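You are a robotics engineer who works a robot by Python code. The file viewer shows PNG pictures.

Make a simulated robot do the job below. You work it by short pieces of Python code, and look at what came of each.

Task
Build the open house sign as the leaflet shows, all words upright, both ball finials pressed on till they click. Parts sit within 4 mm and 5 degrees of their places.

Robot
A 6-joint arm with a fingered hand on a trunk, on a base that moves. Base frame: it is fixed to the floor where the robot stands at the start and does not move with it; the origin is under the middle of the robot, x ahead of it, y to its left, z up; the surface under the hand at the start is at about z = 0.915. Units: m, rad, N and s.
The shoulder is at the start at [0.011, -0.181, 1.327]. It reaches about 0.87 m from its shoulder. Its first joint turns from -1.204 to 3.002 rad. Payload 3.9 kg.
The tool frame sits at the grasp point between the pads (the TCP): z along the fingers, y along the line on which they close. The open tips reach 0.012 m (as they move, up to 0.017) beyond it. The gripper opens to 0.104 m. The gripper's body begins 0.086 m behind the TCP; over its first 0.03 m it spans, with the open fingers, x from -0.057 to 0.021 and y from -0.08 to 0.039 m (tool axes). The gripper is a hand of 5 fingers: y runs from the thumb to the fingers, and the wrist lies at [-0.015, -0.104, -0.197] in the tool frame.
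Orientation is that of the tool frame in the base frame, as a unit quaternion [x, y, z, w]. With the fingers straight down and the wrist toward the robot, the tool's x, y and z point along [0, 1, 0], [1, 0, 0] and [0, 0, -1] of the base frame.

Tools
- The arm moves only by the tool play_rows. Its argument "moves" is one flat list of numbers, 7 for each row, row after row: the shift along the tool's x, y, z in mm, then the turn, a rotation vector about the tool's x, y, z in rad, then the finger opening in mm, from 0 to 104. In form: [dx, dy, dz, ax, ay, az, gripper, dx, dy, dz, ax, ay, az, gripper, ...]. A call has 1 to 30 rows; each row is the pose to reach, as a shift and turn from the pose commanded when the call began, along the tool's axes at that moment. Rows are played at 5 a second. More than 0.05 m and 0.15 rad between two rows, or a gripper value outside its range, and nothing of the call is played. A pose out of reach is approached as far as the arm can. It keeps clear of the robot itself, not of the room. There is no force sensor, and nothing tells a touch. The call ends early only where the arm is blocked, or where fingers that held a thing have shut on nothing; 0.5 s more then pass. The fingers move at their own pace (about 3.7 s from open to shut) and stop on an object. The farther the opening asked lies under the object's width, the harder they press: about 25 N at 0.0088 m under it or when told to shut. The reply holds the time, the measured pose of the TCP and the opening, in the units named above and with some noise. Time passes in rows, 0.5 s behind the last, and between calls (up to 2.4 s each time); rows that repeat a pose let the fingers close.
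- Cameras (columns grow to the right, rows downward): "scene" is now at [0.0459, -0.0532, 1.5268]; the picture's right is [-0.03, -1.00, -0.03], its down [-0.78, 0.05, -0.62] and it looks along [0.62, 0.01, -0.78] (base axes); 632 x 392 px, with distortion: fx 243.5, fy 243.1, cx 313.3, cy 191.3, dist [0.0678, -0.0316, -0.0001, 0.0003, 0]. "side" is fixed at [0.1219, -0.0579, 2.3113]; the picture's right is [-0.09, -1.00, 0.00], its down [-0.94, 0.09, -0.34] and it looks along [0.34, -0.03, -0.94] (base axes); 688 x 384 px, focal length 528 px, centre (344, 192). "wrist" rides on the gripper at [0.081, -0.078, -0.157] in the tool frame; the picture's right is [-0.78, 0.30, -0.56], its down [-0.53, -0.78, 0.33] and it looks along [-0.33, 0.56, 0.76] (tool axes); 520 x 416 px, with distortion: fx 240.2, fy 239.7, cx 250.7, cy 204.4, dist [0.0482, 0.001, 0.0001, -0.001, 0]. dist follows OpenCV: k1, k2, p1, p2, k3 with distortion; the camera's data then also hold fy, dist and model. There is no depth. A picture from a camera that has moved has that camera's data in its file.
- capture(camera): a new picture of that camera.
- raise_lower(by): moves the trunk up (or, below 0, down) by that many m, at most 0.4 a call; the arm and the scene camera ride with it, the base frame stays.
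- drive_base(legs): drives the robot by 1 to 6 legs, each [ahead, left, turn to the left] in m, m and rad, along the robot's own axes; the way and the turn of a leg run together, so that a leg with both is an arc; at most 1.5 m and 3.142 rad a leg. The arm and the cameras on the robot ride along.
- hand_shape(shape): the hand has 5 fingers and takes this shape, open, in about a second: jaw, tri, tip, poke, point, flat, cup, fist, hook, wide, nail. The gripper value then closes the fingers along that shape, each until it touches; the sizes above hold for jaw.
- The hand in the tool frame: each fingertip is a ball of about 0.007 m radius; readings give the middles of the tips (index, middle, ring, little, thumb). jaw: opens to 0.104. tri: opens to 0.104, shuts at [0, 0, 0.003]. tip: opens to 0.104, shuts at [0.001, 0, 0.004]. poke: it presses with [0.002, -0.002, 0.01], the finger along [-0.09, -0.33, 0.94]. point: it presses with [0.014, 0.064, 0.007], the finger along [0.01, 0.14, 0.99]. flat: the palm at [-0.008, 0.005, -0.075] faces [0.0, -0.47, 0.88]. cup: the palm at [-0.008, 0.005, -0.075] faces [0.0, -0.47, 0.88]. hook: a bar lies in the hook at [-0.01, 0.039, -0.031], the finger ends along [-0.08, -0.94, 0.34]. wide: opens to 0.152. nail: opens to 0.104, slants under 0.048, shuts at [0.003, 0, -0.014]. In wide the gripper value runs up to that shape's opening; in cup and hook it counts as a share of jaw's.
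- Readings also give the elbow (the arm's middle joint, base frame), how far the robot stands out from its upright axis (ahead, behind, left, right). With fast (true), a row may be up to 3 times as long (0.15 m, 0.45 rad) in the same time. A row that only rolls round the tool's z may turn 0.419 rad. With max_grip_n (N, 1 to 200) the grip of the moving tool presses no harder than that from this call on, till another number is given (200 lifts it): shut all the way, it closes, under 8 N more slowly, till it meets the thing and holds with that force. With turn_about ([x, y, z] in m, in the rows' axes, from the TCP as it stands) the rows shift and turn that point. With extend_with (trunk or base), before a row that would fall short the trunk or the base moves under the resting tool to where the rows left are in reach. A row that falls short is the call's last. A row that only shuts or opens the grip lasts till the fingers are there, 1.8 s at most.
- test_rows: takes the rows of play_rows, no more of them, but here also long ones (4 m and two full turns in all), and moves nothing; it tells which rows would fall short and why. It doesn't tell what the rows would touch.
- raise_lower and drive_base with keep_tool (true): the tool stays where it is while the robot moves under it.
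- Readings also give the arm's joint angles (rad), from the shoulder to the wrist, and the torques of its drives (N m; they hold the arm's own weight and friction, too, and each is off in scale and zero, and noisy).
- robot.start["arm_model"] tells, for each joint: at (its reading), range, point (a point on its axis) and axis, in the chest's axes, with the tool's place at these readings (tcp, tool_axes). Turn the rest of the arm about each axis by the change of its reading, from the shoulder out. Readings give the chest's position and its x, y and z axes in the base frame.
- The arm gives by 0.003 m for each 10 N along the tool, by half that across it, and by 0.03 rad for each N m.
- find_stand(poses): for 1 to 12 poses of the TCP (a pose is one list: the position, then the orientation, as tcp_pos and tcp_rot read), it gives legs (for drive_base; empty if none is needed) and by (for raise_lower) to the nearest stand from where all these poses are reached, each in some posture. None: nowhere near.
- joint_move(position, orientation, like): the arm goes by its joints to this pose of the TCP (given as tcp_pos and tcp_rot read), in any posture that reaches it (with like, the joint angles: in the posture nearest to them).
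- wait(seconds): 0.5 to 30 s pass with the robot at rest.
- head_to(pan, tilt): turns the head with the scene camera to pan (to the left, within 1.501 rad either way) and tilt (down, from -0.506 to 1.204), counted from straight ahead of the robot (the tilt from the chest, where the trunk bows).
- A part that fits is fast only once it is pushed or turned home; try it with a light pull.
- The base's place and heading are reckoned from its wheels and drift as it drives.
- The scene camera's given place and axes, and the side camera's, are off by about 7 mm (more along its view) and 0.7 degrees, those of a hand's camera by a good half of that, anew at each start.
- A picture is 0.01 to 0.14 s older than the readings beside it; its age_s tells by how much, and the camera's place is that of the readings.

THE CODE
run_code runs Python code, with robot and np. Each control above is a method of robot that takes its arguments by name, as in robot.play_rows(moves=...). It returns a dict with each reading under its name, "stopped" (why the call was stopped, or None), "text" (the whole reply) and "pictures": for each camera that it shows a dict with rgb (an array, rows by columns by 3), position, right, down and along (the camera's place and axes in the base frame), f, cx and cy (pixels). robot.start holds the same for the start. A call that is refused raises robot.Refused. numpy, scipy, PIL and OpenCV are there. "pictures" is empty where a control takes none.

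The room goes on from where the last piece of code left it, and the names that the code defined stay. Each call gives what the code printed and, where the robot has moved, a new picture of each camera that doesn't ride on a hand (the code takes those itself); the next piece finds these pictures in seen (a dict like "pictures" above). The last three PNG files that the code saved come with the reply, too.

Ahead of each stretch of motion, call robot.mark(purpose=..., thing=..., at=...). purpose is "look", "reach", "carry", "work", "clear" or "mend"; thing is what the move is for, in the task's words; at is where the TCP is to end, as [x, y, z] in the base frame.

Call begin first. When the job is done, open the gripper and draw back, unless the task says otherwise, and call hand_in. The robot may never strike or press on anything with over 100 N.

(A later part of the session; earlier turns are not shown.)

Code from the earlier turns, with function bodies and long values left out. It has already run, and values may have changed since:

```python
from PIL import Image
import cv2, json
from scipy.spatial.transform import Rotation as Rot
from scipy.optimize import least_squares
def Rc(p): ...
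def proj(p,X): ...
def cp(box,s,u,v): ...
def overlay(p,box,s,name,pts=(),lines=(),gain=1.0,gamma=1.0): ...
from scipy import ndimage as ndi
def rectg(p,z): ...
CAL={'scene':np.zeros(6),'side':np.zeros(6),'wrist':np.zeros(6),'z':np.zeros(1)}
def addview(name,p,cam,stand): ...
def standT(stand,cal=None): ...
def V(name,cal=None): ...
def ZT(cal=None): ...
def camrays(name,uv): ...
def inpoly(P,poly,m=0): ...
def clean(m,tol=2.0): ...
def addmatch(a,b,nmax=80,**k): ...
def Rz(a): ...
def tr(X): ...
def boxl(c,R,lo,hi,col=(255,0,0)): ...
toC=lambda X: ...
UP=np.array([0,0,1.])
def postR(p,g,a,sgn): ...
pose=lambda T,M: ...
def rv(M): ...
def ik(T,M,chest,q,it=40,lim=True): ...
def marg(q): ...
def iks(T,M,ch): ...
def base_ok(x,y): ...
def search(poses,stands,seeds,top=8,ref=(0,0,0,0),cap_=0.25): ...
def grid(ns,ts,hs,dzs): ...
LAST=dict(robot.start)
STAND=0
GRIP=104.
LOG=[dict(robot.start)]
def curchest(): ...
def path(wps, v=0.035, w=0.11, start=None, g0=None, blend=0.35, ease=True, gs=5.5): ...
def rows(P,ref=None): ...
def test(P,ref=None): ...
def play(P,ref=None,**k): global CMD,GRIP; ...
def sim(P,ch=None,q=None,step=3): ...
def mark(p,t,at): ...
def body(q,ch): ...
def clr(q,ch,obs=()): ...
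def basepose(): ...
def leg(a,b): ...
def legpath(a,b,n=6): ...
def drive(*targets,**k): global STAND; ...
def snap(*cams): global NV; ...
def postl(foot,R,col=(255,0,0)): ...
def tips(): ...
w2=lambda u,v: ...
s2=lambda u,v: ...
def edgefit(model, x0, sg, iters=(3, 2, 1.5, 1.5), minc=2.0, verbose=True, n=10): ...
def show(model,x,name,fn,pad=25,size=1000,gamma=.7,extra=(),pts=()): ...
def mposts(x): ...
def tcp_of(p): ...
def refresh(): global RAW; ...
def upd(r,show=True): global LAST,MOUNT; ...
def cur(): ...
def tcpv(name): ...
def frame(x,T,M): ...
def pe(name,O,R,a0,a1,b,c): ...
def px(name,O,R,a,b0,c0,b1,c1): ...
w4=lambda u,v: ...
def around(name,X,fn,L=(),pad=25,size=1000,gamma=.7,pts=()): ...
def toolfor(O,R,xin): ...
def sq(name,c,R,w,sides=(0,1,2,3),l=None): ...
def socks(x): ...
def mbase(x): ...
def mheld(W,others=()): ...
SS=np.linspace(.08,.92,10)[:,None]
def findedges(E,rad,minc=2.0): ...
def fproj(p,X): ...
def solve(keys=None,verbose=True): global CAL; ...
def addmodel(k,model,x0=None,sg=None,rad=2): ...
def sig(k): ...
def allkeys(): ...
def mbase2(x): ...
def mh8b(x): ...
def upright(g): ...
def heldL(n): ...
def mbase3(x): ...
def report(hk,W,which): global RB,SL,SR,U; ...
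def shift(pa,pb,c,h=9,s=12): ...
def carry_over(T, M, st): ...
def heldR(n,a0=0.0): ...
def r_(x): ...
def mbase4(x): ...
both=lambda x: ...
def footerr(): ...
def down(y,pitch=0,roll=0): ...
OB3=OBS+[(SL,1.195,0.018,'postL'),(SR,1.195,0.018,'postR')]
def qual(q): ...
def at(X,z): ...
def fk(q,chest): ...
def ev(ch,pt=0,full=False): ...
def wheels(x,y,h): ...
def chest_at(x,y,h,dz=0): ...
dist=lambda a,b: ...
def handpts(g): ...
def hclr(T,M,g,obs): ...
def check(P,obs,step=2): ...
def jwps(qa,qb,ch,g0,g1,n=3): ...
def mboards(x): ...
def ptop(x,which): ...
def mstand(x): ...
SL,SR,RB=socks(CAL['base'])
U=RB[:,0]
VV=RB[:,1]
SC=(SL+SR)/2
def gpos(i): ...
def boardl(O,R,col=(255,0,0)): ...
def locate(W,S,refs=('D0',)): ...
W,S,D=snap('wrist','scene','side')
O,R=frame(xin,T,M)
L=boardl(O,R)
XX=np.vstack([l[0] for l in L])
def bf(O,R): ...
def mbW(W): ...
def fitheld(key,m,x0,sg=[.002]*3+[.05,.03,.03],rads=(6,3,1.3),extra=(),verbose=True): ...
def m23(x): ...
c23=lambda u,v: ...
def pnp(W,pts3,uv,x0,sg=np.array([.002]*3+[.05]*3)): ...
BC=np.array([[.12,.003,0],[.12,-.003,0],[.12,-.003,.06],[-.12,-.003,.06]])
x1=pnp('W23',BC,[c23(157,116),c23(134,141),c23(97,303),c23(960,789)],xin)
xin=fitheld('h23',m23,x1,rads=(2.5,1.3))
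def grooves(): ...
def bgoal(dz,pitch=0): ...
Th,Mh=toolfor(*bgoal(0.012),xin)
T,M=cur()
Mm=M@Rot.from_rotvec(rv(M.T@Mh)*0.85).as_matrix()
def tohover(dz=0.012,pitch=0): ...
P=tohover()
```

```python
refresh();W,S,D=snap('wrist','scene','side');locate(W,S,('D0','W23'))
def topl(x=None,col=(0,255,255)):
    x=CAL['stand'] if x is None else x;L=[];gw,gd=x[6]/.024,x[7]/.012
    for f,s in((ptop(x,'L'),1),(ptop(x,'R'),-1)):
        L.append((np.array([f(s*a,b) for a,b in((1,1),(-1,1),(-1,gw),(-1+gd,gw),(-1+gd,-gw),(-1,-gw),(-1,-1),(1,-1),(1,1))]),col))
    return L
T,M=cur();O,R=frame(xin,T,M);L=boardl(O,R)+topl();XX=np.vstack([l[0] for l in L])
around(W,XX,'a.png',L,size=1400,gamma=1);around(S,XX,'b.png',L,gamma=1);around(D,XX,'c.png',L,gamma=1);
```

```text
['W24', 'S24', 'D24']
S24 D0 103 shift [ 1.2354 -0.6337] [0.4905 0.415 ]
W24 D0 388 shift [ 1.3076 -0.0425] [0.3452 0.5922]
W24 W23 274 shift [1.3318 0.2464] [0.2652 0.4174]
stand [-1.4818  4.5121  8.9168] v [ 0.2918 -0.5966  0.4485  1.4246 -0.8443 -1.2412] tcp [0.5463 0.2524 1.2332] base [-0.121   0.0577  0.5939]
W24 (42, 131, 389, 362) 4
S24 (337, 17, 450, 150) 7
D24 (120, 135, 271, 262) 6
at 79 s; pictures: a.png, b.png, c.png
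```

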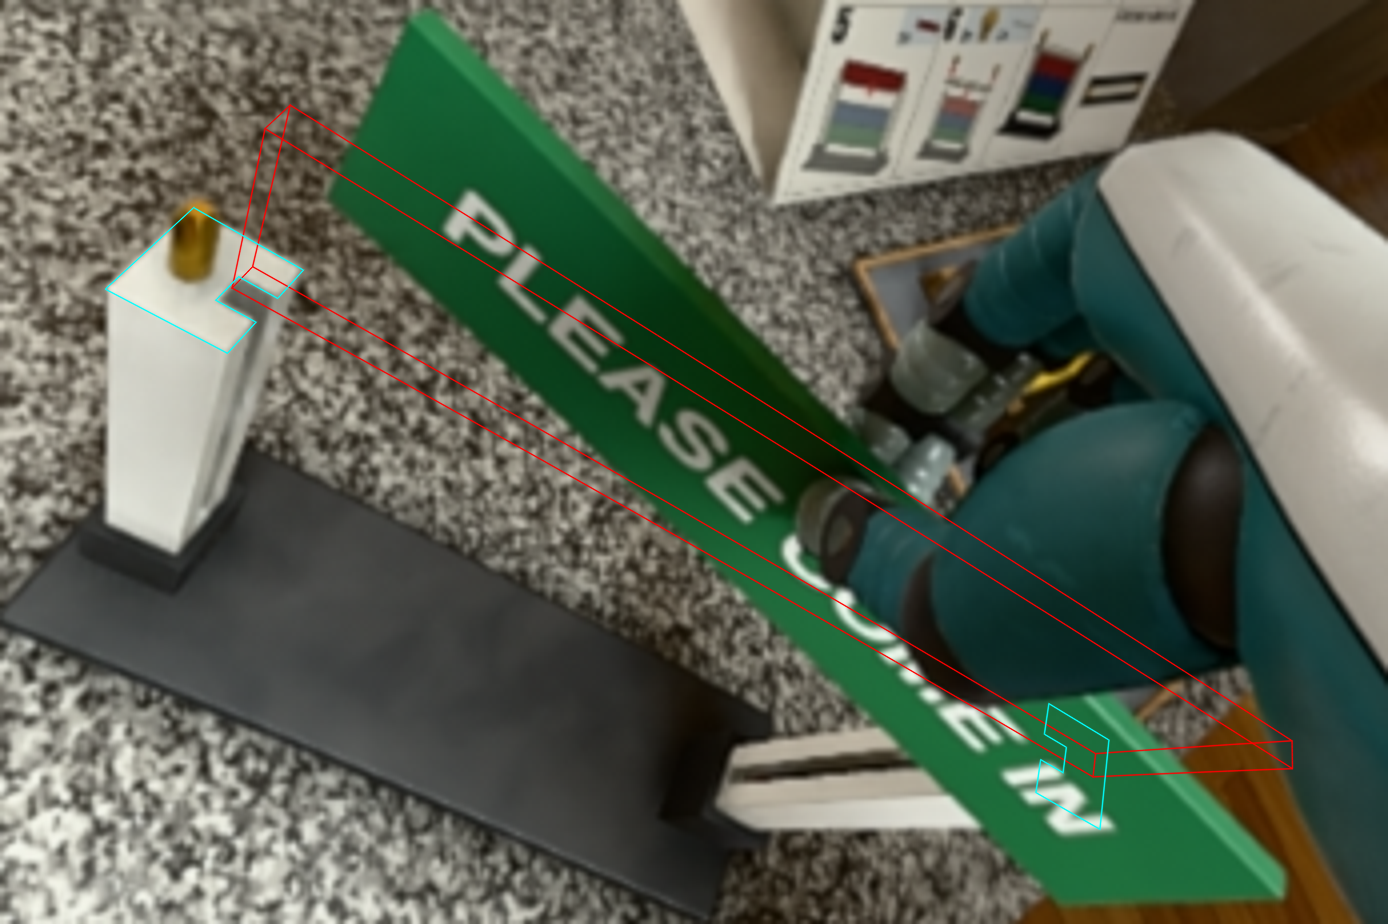

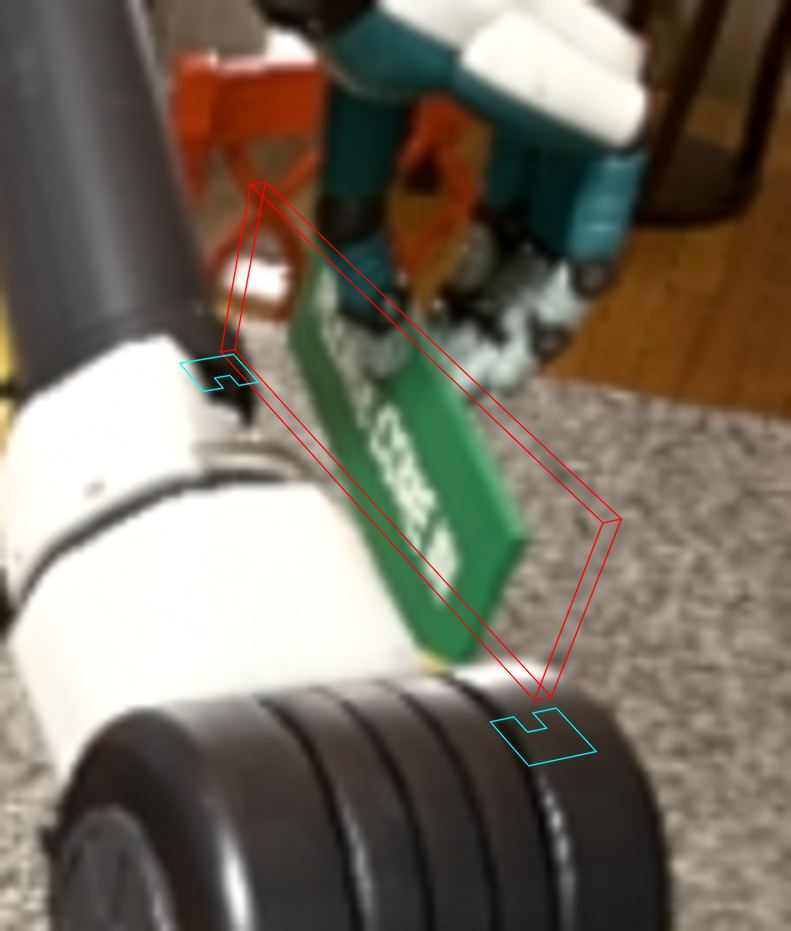

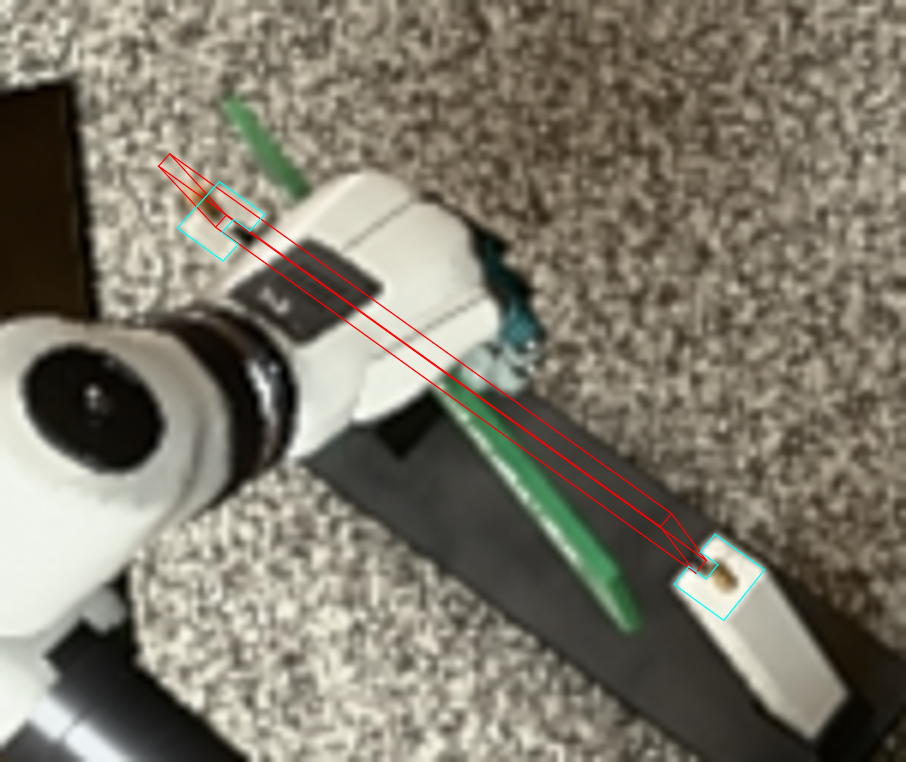

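```python
for r in LOG[-4:]: print(r['clock'],r['grip_width'],r['fingertips'])
print(robot.test_rows(moves=[0]*7)['text'])
c24=lambda u,v:cp((42,131),4,u,v)
x1=pnp('W24',np.r_[BC,[[-.12,-.003,0]]],[c24(432,5),c24(410,22),c24(326,197),c24(1058,904),c24(1286,898)],xin,np.array([.003]*3+[.3]*3));print(x1)
def mbW2(W):
    def m(x):
        f=bf(*frame(x,*tcpv(W)))
        return mbW(W)(x)+[(W,f(-.6,1,0),f(-1,1,0)),(W,f(0,-1,1),f(-.7,-1,1))]
    return m
x24=fitheld('h24',mbW2('W24'),x1,rads=(2.5,1.3));show(mbW2('W24'),x24,'W24','a.png',size=1300,pts=[(tips(),(0,255,0))])
Image.fromarray(np.hstack([overlay(V(n),(215,180,335,300),5,None,gamma=.6) for n in('W22','W23','W24')])).save('b.png')
```

```text
71.9 0.0069 [[0.0072, 0.0092, 0.0032], [-0.0115, 0.0105, 0.0029], [-0.0272, 0.0089, 0.0001], [-0.0428, 0.008, -0.0114], [0.001, -0.0049, 0.0012]]
73.7 0.0056 [[0.0089, 0.01, 0.0022], [-0.0113, 0.0082, 0.0026], [-0.0284, 0.008, -0.0002], [-0.0428, 0.008, -0.0114], [0.0021, -0.0059, 0.0012]]
75.5 0.0054 [[0.0095, 0.0084, 0.0031], [-0.0113, 0.0082, 0.0026], [-0.0264, 0.0077, -0.0003], [-0.0428, 0.008, -0.0114], [-0.0002, -0.0067, 0.0011]]
79.2 0.0066 [[0.0002, 0.0099, 0.0036], [-0.0098, 0.0076, 0.0037], [-0.0266, 0.0035, -0.0004], [-0.0428, 0.008, -0.0114], [0.0014, -0.0055, 0.0015]]
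every row is in reach
fingertips at the last pose, as now bent (base frame): [[0.559, 0.239, 1.23], [0.55, 0.232, 1.23], [0.536, 0.22, 1.233], [0.529, 0.207, 1.244], [0.548, 0.249, 1.231]]
[-0.0022  0.0044 -0.0071  0.1452 -0.0125  0.2782]

 h24 W24:0.0 W24:-0.3 W24:0.0 W24:-0.0 W24:0.3 W24:-0.1 W24:-0.1 W24:0.1 W24:-0.2
h24 [ -1.3   5.1  -6.  153.6 -22.5 287.7] +- [0.3 0.3 0.3 3.2 4.2 3. ]
W24 (99, 107, 387, 382) 4
at 79 s; pictures: scene, side, a.png, b.png
```

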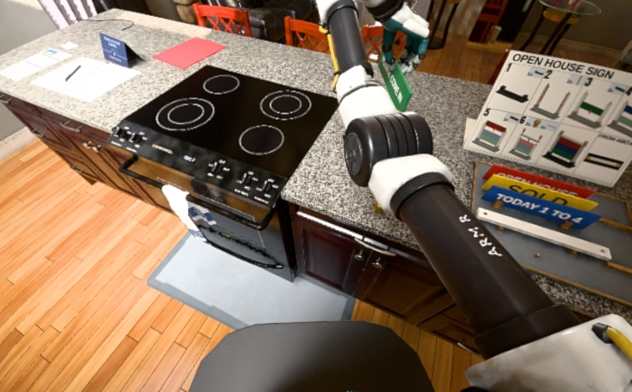

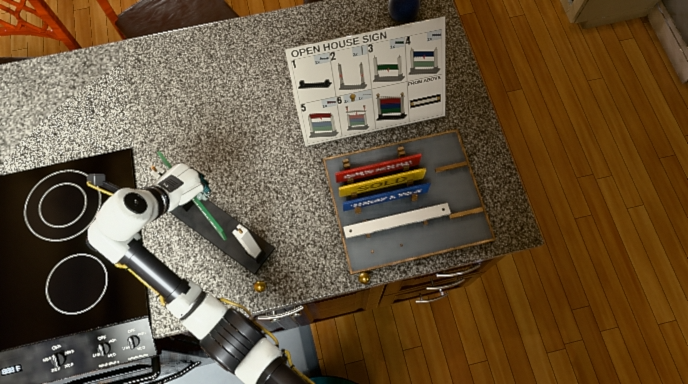

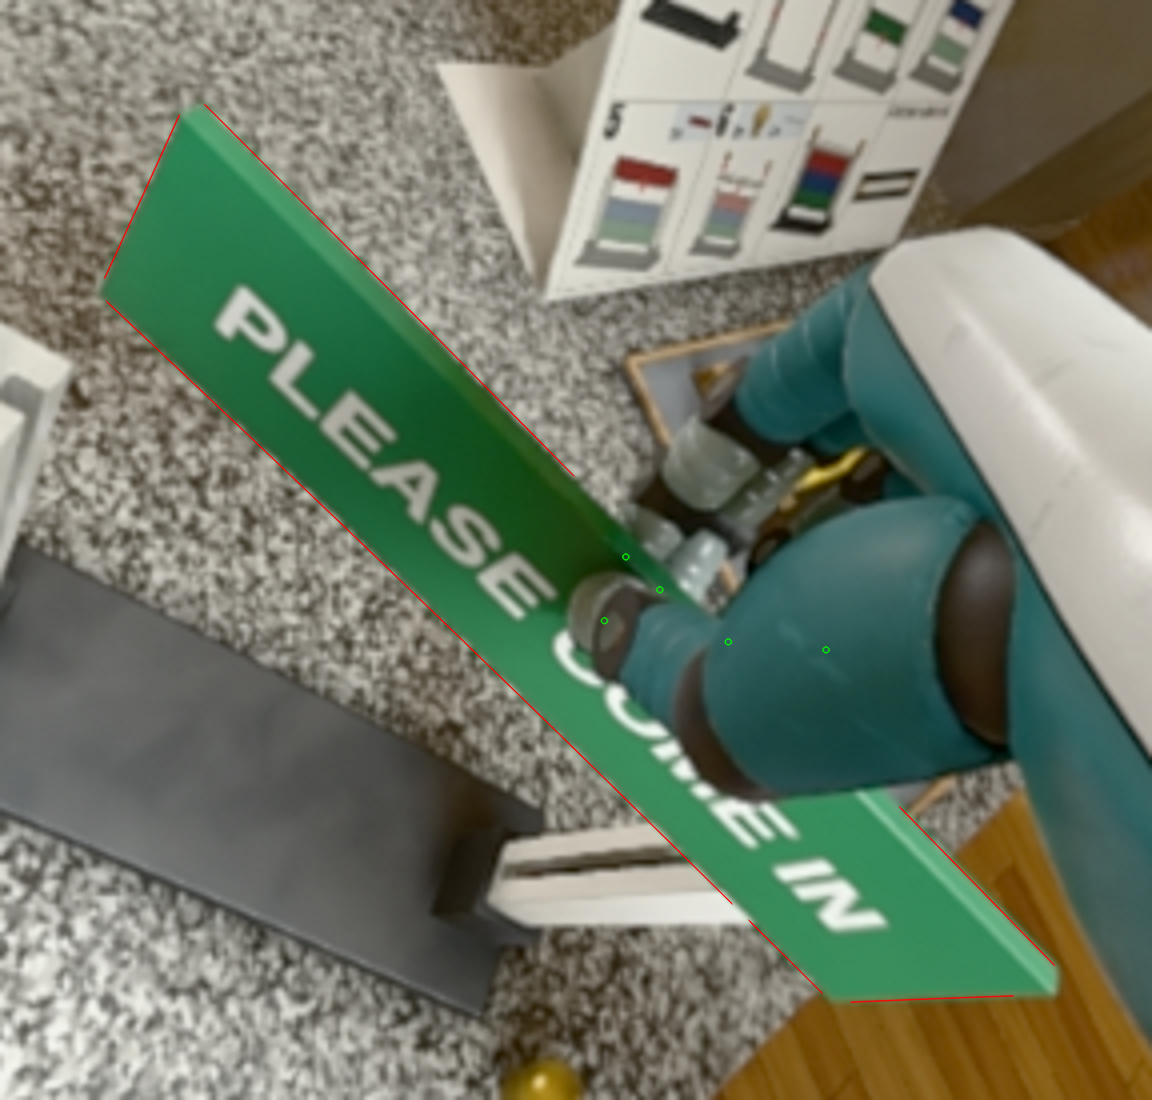

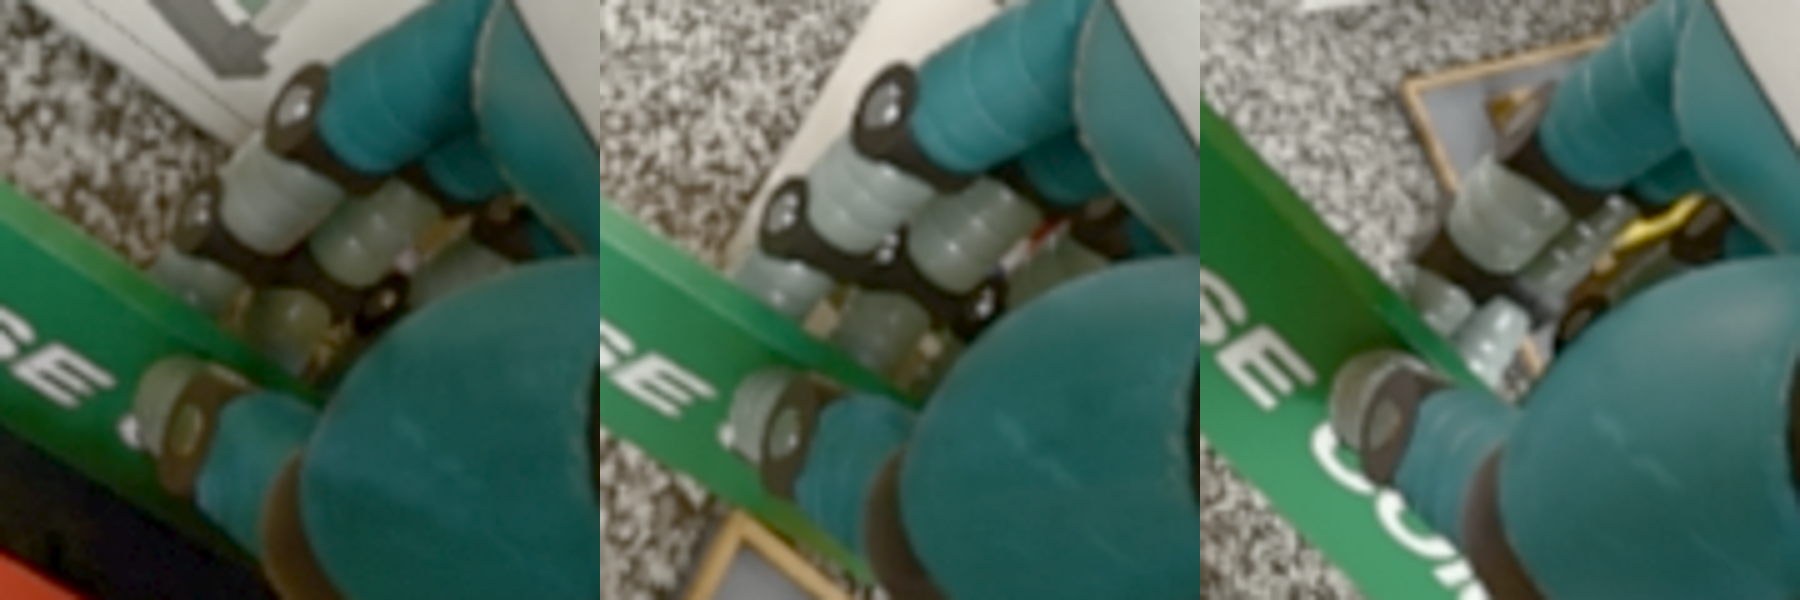

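```python
refresh();T,M=cur();mark('mend','green board',T)
play([(T,M,0),(T,M,0)],max_grip_n=10);print(LAST['fingertips'])
```

```text
t 80.1 stop None tcp [0.5465 0.2524 1.2333] w 0.0078 q [1.333, -0.213, 0.0, 0.7, -0.785, -1.82, 1.197] tau [21.27, -0.67, -0.22, 7.69, -1.29, 0.48, 0.02]
   err mm [0.2 0.  0.1] deg [0.   0.03 0.03]
[[0.005, 0.0087, 0.0031], [-0.0103, 0.0082, 0.0026], [-0.0267, 0.0058, -0.0007], [-0.0428, 0.008, -0.0114], [-0.0007, -0.0084, 0.0013]]
at 80 s; pictures: scene, side
```

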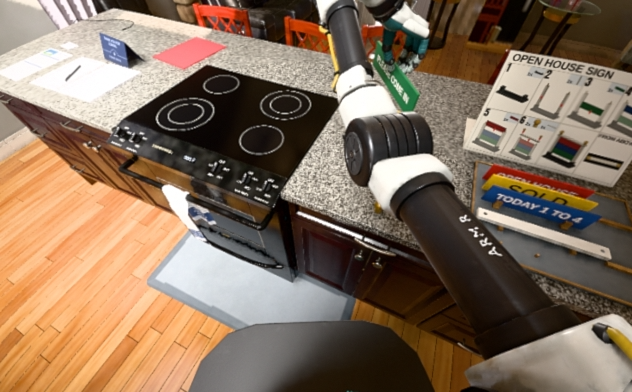

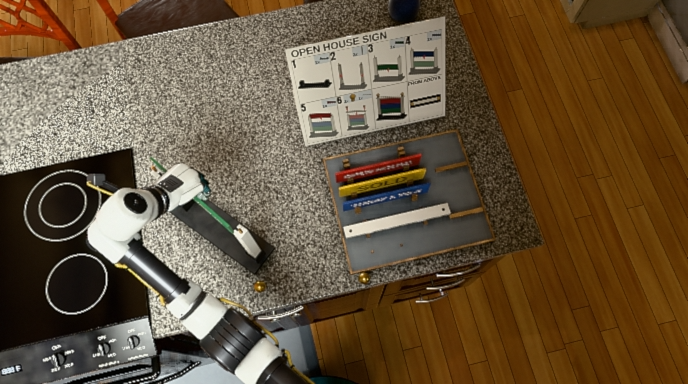

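```python
refresh();W,D=snap('wrist','side')
T,M=cur();O,R=frame(x24,T,M);L=boardl(O,R)+topl();XX=np.vstack([l[0] for l in L])
around(W,XX,'a.png',L,size=1400,gamma=.8);
```

```text
['W25', 'D25']
W25 (43, 106, 387, 380) 4
at 80 s; pictures: a.png
```

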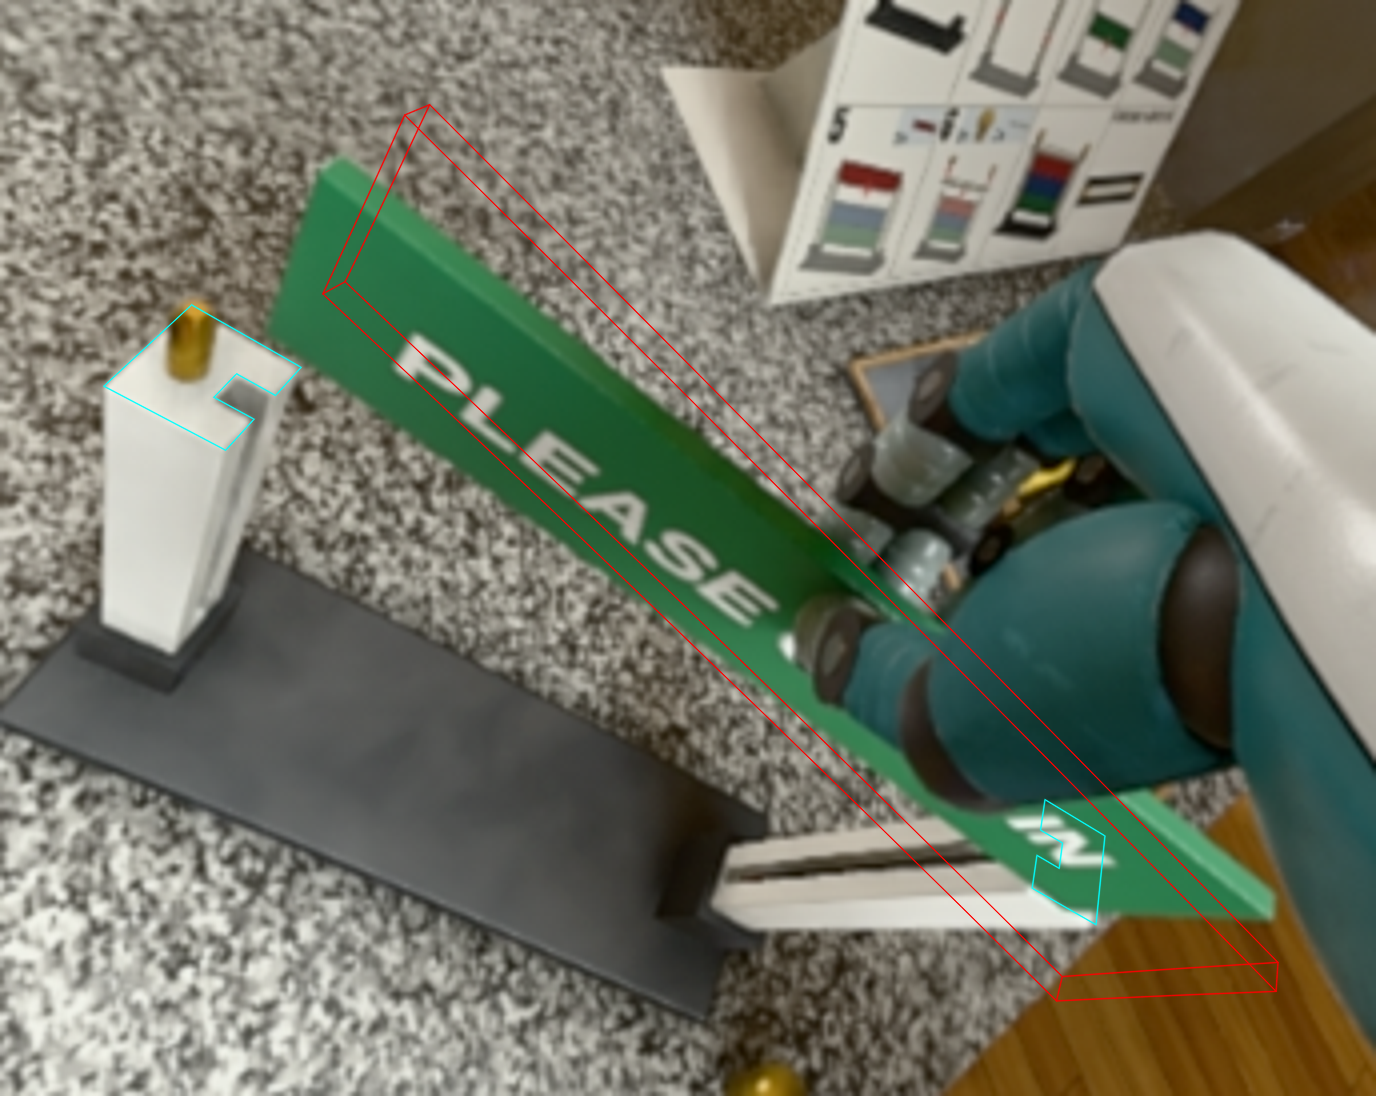

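```python
def cmask(rgb,col):
    c=cv2.GaussianBlur(rgb.astype(np.float32),(0,0),.6);r,g,b=c[...,0],c[...,1],c[...,2];s=r+g+b+20
    m={'green':((g-r)/s>0.10)&((g-b)/s>0.07),'blue':((b-r)/s>0.1)&((b-g)/s>0.06),'red':((r-g)/s>0.25)}[col]
    return ndi.binary_fill_holes(ndi.binary_closing(m,iterations=3))
def coarse(W,x0,col):
    p=V(W);m=cmask(p['rgb'],col);lab,n=ndi.label(m)
    keep=np.zeros_like(m)
    for i in range(1,n+1):
        if (lab==i).sum()>150: keep|=lab==i
    sd=ndi.distance_transform_edt(~keep)-ndi.distance_transform_edt(keep);mod=mbW(W);sg=np.array([.002]*3+[.08,.05,.15])
    def r_(y):
        u=fproj(p,np.vstack([e[1]+(e[2]-e[1])*SS for e in mod(x0+y*sg)]));return np.r_[ndi.map_coordinates(sd,[u[:,1],u[:,0]],order=1),y]
    best=min((least_squares(r_,np.r_[0,0,0,0,0,a],loss='soft_l1',diff_step=None,x_scale=1) for a in(-1,-.5,0.01,.5,1)),key=lambda s:s.cost)
    return x0+best.x*sg
def mtops(W,D=None,full=True):
    def m(x):
        x=np.r_[x,CAL['stand'][6:]];f=ptop(x,'L');g=ptop(x,'R');gw,gd=x[6]/.024,x[7]/.012
        E=[(W,f(1,1),f(1,.1)),(W,f(1,1),f(1,1,.06)),(W,f(1,1,.06),f(1,1,.18)),(W,f(-1,-1,.06),f(-1,-1,.18))]
        if full: E+=[(W,f(-1,gw),f(-1+gd,gw))]
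        E+=[(W,g(-1,1,.005),g(-1,1,.06)),(W,g(-1,1,.06),g(-1,1,.18)),(W,g(1,-1,.05),g(1,-1,.18)),(W,g(1,gw,.02),g(1,gw,.17)),(W,g(1,-gw,.03),g(1,-gw,.17))]
        if D: E+=[(D,g(-1,-1),g(-1,-1,.18)),(D,g(1,1),g(1,1,.18))]
        return E
    return m
TOPS=None
def grooves():
    x=np.r_[TOPS,CAL['stand'][6:]] if TOPS is not None else CAL['stand'];return ptop(x,'L')(-1+x[7]/.012,0),ptop(x,'R')(1-x[7]/.012,0)
def ends(x=None,TM=None):
    O,R=frame(xin if x is None else x,*(TM or cur()));f=bf(O,R);gl,gr=grooves()
    print('L end',np.round((f(1,0,1)-gl)@RB*1000,1),'R end',np.round((f(-1,0,1)-gr)@RB*1000,1),'roll deg %.1f'%np.degrees(R[:,2]@VV))
def measure(col,x0,new=True,extra=lambda W,D,f:[],tops=True,full=True):
    global xin,TOPS,W,D
    if new: refresh();W,D=snap('wrist','side')
    addmatch(W,'W24',60,h=20,step=26,srch=8);solve(['v_'+W],False)
    x1=coarse(W,x0,col);W_,D_=W,D
    m=lambda x:mbW(W_)(x)+extra(W_,D_,bf(*frame(x,*tcpv(W_))))
    xin=fitheld('h'+W[1:],m,x1,[.001]*3+[.03,.02,.02],rads=(2,1.2))
    mt=mtops(W,D,full)
    if tops: TOPS=fitheld('t'+W[1:],mt,CAL['stand'][:6],[.0007,.0007,.0003]*2,rads=(2,1.2))
    ends();show(lambda x:m(xin)+mt(TOPS),0,W,'a.png',size=1400,pad=12,gamma=.8)
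    O,R=frame(xin,*cur());L=boardl(O,R)+topl(np.r_[TOPS,CAL['stand'][6:]]);around(D,np.vstack([l[0] for l in L]),'b.png',L,pad=8,size=1300,gamma=1)
exD=lambda W,D,f:[(W,f(-.7,1,0),f(-1,1,0)),(D,f(-.3,1,0),f(-1,1,0))]
measure('green',(x24+xin)/2,new=False,extra=exD)
```

```text
W25 W24 337 shift [ 1.4794 -0.0009] [0.6914 0.4687]

 h25 W25:-0.1 W25:-0.1 W25:-0.1 W25:-0.1 W25:0.1 W25:-0.0 W25:0.1 W25:0.0 D25:-0.1
h25 [ -1.7   2.1  -6.   45.2  -2.  125.9] +- [0.3 0.3 0.4 2.7 4.1 2.4]

 t25 W25:0.3 W25:0.4 W25:0.2 W25:-0.3 W25:0.4 W25:-0.0 W25:-0.2 W25:0.0 W25:0.1 W25:-0.2 D25:0.1 D25:-0.0
t25 [-1.   0.8 -0.2 -0.3 -0.1 -0.1] +- [0.1 0.2 0.3 0.4 0.2 0.3]
L end [ -1.9 -10.   16.6] R end [ 2.4 12.2  7.9] roll deg -1.0
W25 (55, 132, 372, 350) 4
D25 (140, 147, 254, 245) 11
at 80 s; pictures: a.png, b.png
```

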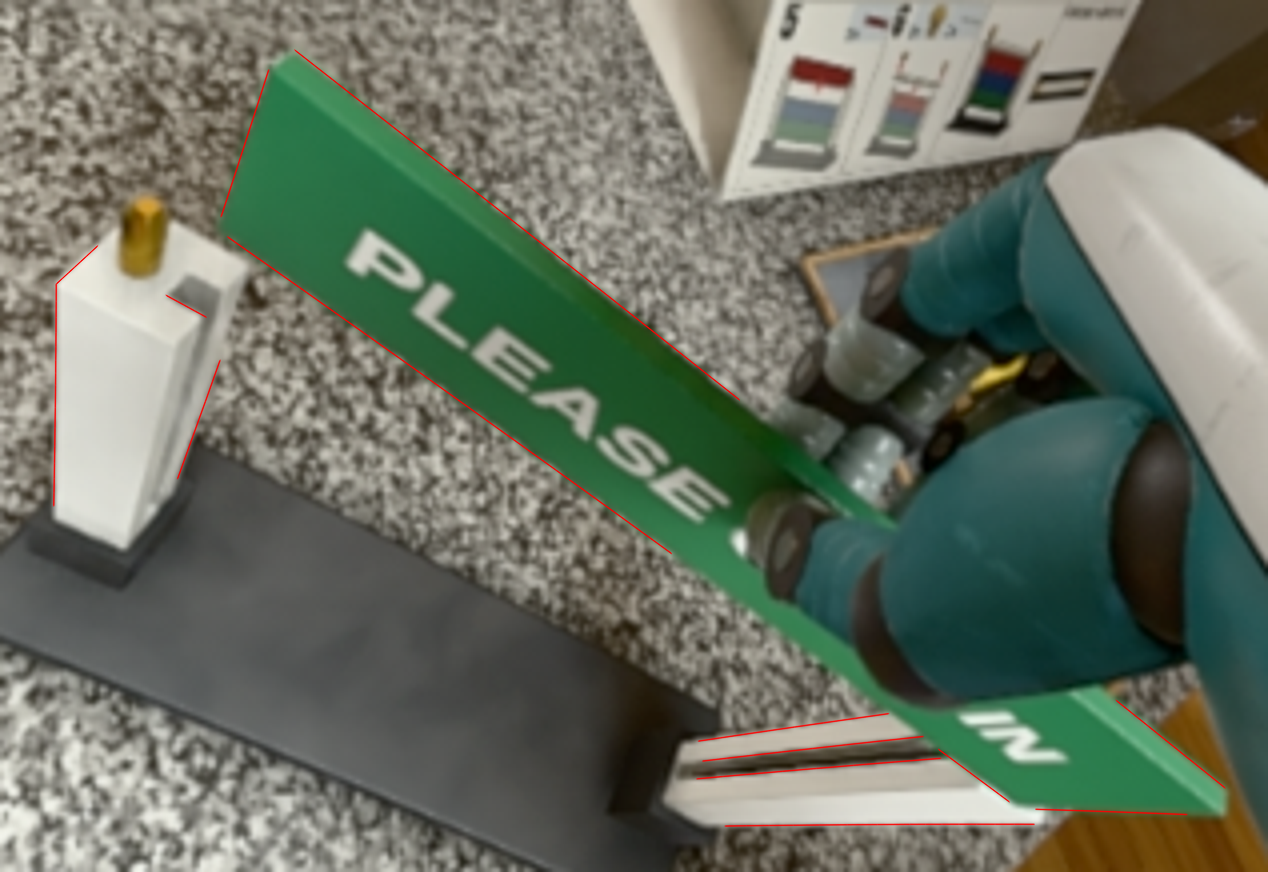

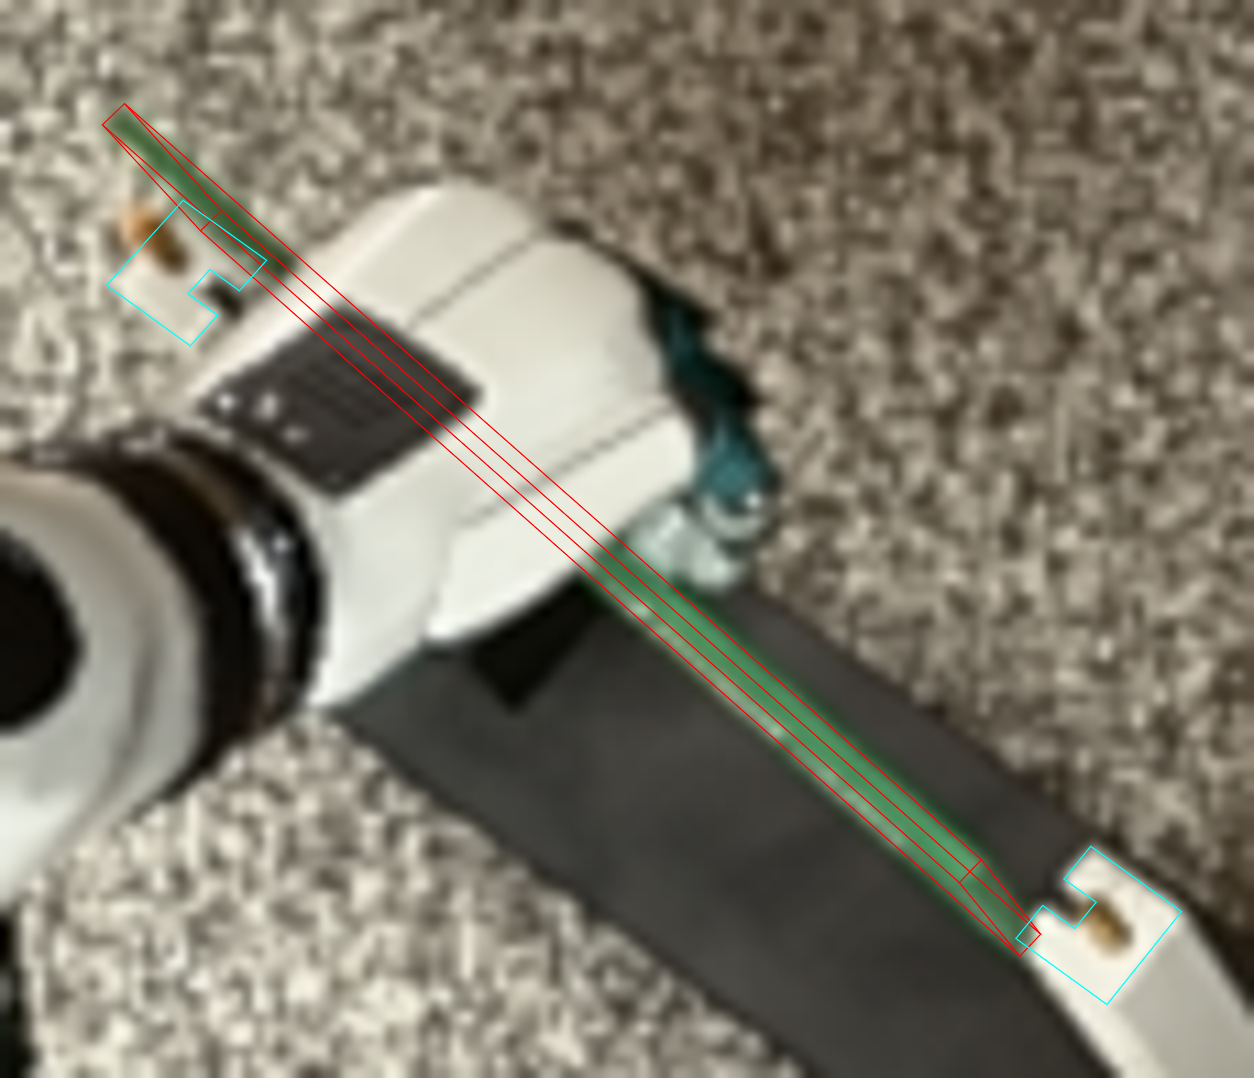

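```python
Th,Mh=toolfor(*bgoal(0.006,-0.02),xin)
mark('carry','green board',at(SC,1.032))
play(path([(Th,Mh,0)],v=0.008,w=0.04))
```

```text
t 81.4 stop None tcp [0.5497 0.2525 1.2278] w 0.0064 q [1.351, -0.201, 0.0, 0.663, -0.74, -1.798, 1.112] tau [20.71, -1.42, 0.64, 7.61, -1.39, 0.45, 0.02]
   err mm [ 0.2 -0.6  0.9] deg [ 0.21  0.31 -0.2 ]
at 81 s; pictures: scene, side
```

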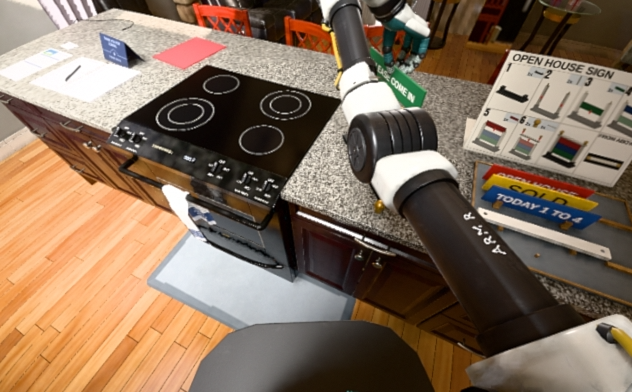

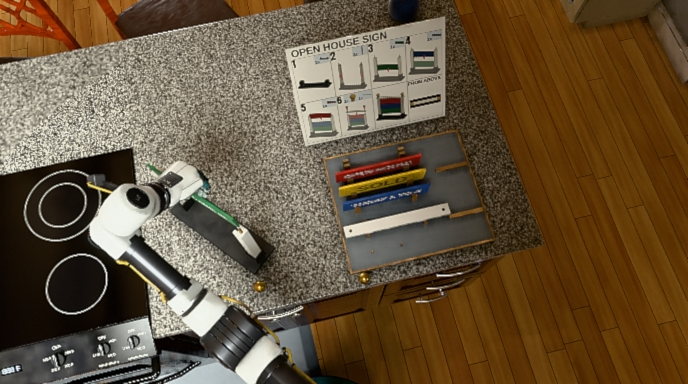

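```python
measure('green',xin,extra=exD);print(LAST['fingertips'])
```

```text
['W26', 'D26']
W26 W24 274 shift [ 2.7015 -0.0587] [0.6274 0.3514]

 h26 W26:0.4 W26:-0.2 W26:0.1 W26:-0.1 W26:-0.0 W26:-0.0 W26:0.1 W26:0.0 D26:-0.2
h26 [ -1.8   0.8  -5.6   1.7 -15.6  87.9] +- [0.3 0.3 0.4 2.7 4.4 2.3]

 t26 W26:0.4 W26:0.5 W26:0.3 W26:-0.3 W26:0.8 W26:-0.0 W26:-0.1 W26:0.1 W26:0.0 W26:-0.1 D26:0.1 D26:-0.0
t26 [-1.3  1.1 -0.2 -0.1 -0.2 -0.1] +- [0.1 0.2 0.3 0.4 0.2 0.3]
L end [-2.7  2.3  2.6] R end [ 0.4 -5.5 10.5] roll deg -2.2
W26 (56, 139, 374, 361) 4
D26 (138, 154, 254, 245) 11
[[0.0063, 0.009, 0.003], [-0.011, 0.0071, 0.0041], [-0.0267, 0.0058, -0.0007], [-0.0419, 0.0068, -0.0121], [-0.0007, -0.0089, 0.0015]]
at 81 s; pictures: a.png, b.png
```

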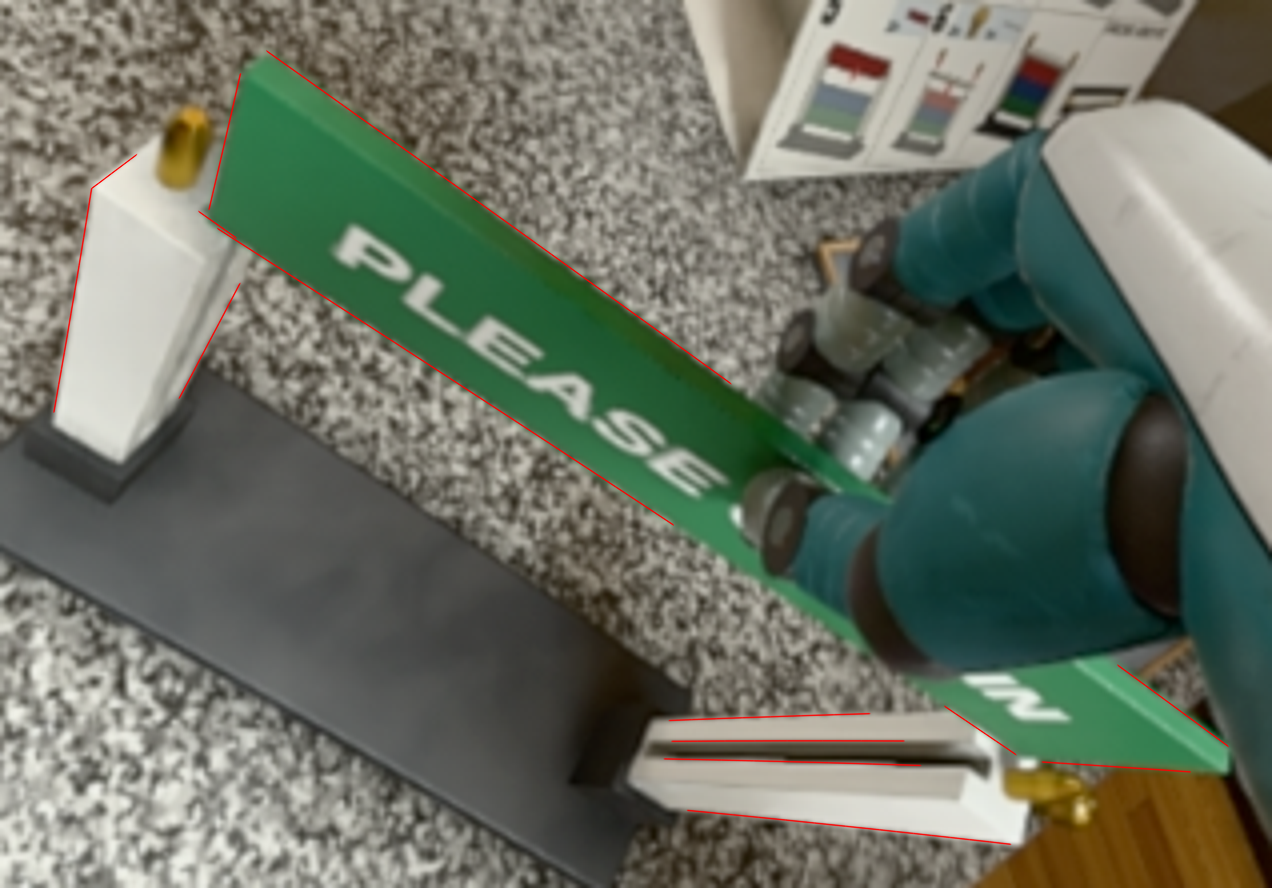

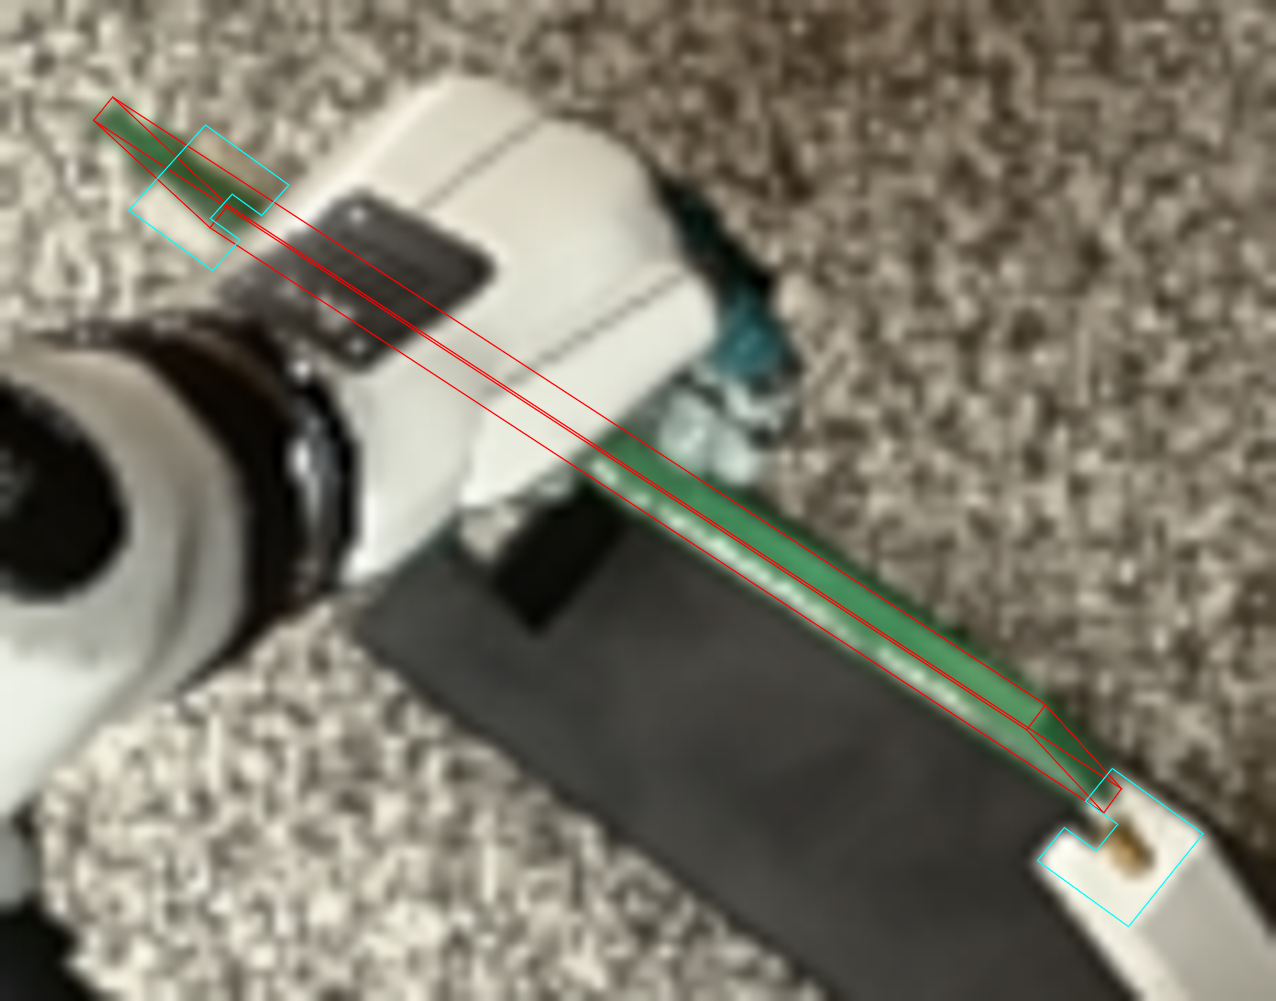

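```python
TOPS=CAL['t25'].copy()
Th,Mh=toolfor(*bgoal(0.006,-0.03),xin)
mark('work','green board',at(SC,1.032))
play([(Th,Mh,0),(Th-UP*.001,Mh,0),(Th-UP*.003,Mh,0),(Th-UP*.006,Mh,0)])
```

```text
t 82.6 stop None tcp [0.5519 0.2527 1.2207] w 0.0036 q [1.365, -0.19, 0.0, 0.628, -0.705, -1.801, 1.154] tau [21.35, -0.7, 0.08, 7.51, -1.39, 0.49, -0.06]
   err mm [ 1.  -0.3 -0.7] deg [-0.18 -0.3   0.45]
at 83 s; pictures: scene, side
```

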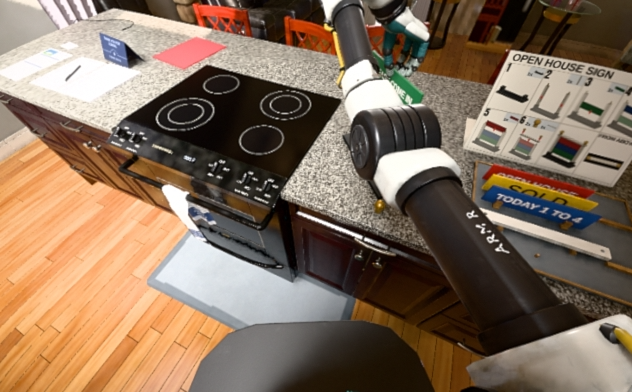

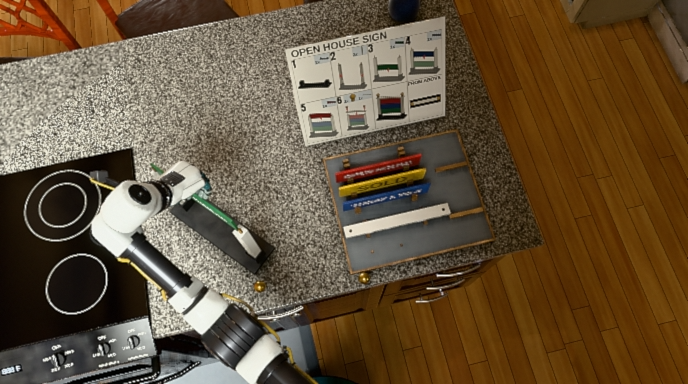

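```python
def zoomends():
    gl,gr=grooves();ims=[]
    for g_ in(gl,gr):
        u=proj(V(W),g_)[0].astype(int);ims.append(overlay(V(W),(u[0]-35,u[1]-35,u[0]+35,u[1]+35),10,None,gamma=1.1))
    Image.fromarray(np.hstack(ims)).save('c.png')
measure('green',xin,extra=exD,full=False);zoomends();print(LAST['fingertips'])
```

```text
['W27', 'D27']
W27 W24 277 shift [0.8334 0.6425] [0.3318 0.2857]

 h27 W27:0.2 W27:-0.1 W27:0.0 W27:-0.0 W27:0.1 W27:-0.0 W27:-0.8 W27:0.2 D27:-0.0
h27 [ -1.9   0.5  -4.4  -0.8 -34.7 103.5] +- [0.4 0.3 0.5 3.1 5.  2.7]

 t27 W27:0.0 W27:0.1 W27:0.1 W27:-0.3 W27:-0.0 W27:-0.0 W27:0.1 W27:0.1 W27:-0.3 D27:0.1 D27:-0.1
t27 [-0.9 -0.1 -0.1 -0.1 -0.2 -0.1] +- [0.1 0.3 0.3 0.4 0.2 0.3]
L end [-2.6 -1.2 -7.7] R end [ 0.8 -0.1  3.8] roll deg -0.6
W27 (61, 139, 375, 357) 4
D27 (141, 153, 254, 245) 11
[[0.0054, 0.0089, 0.0025], [-0.011, 0.0071, 0.0041], [-0.0267, 0.0058, -0.0007], [-0.0419, 0.0068, -0.0121], [-0.0016, -0.008, 0.0029]]
at 83 s; pictures: a.png, b.png, c.png
```

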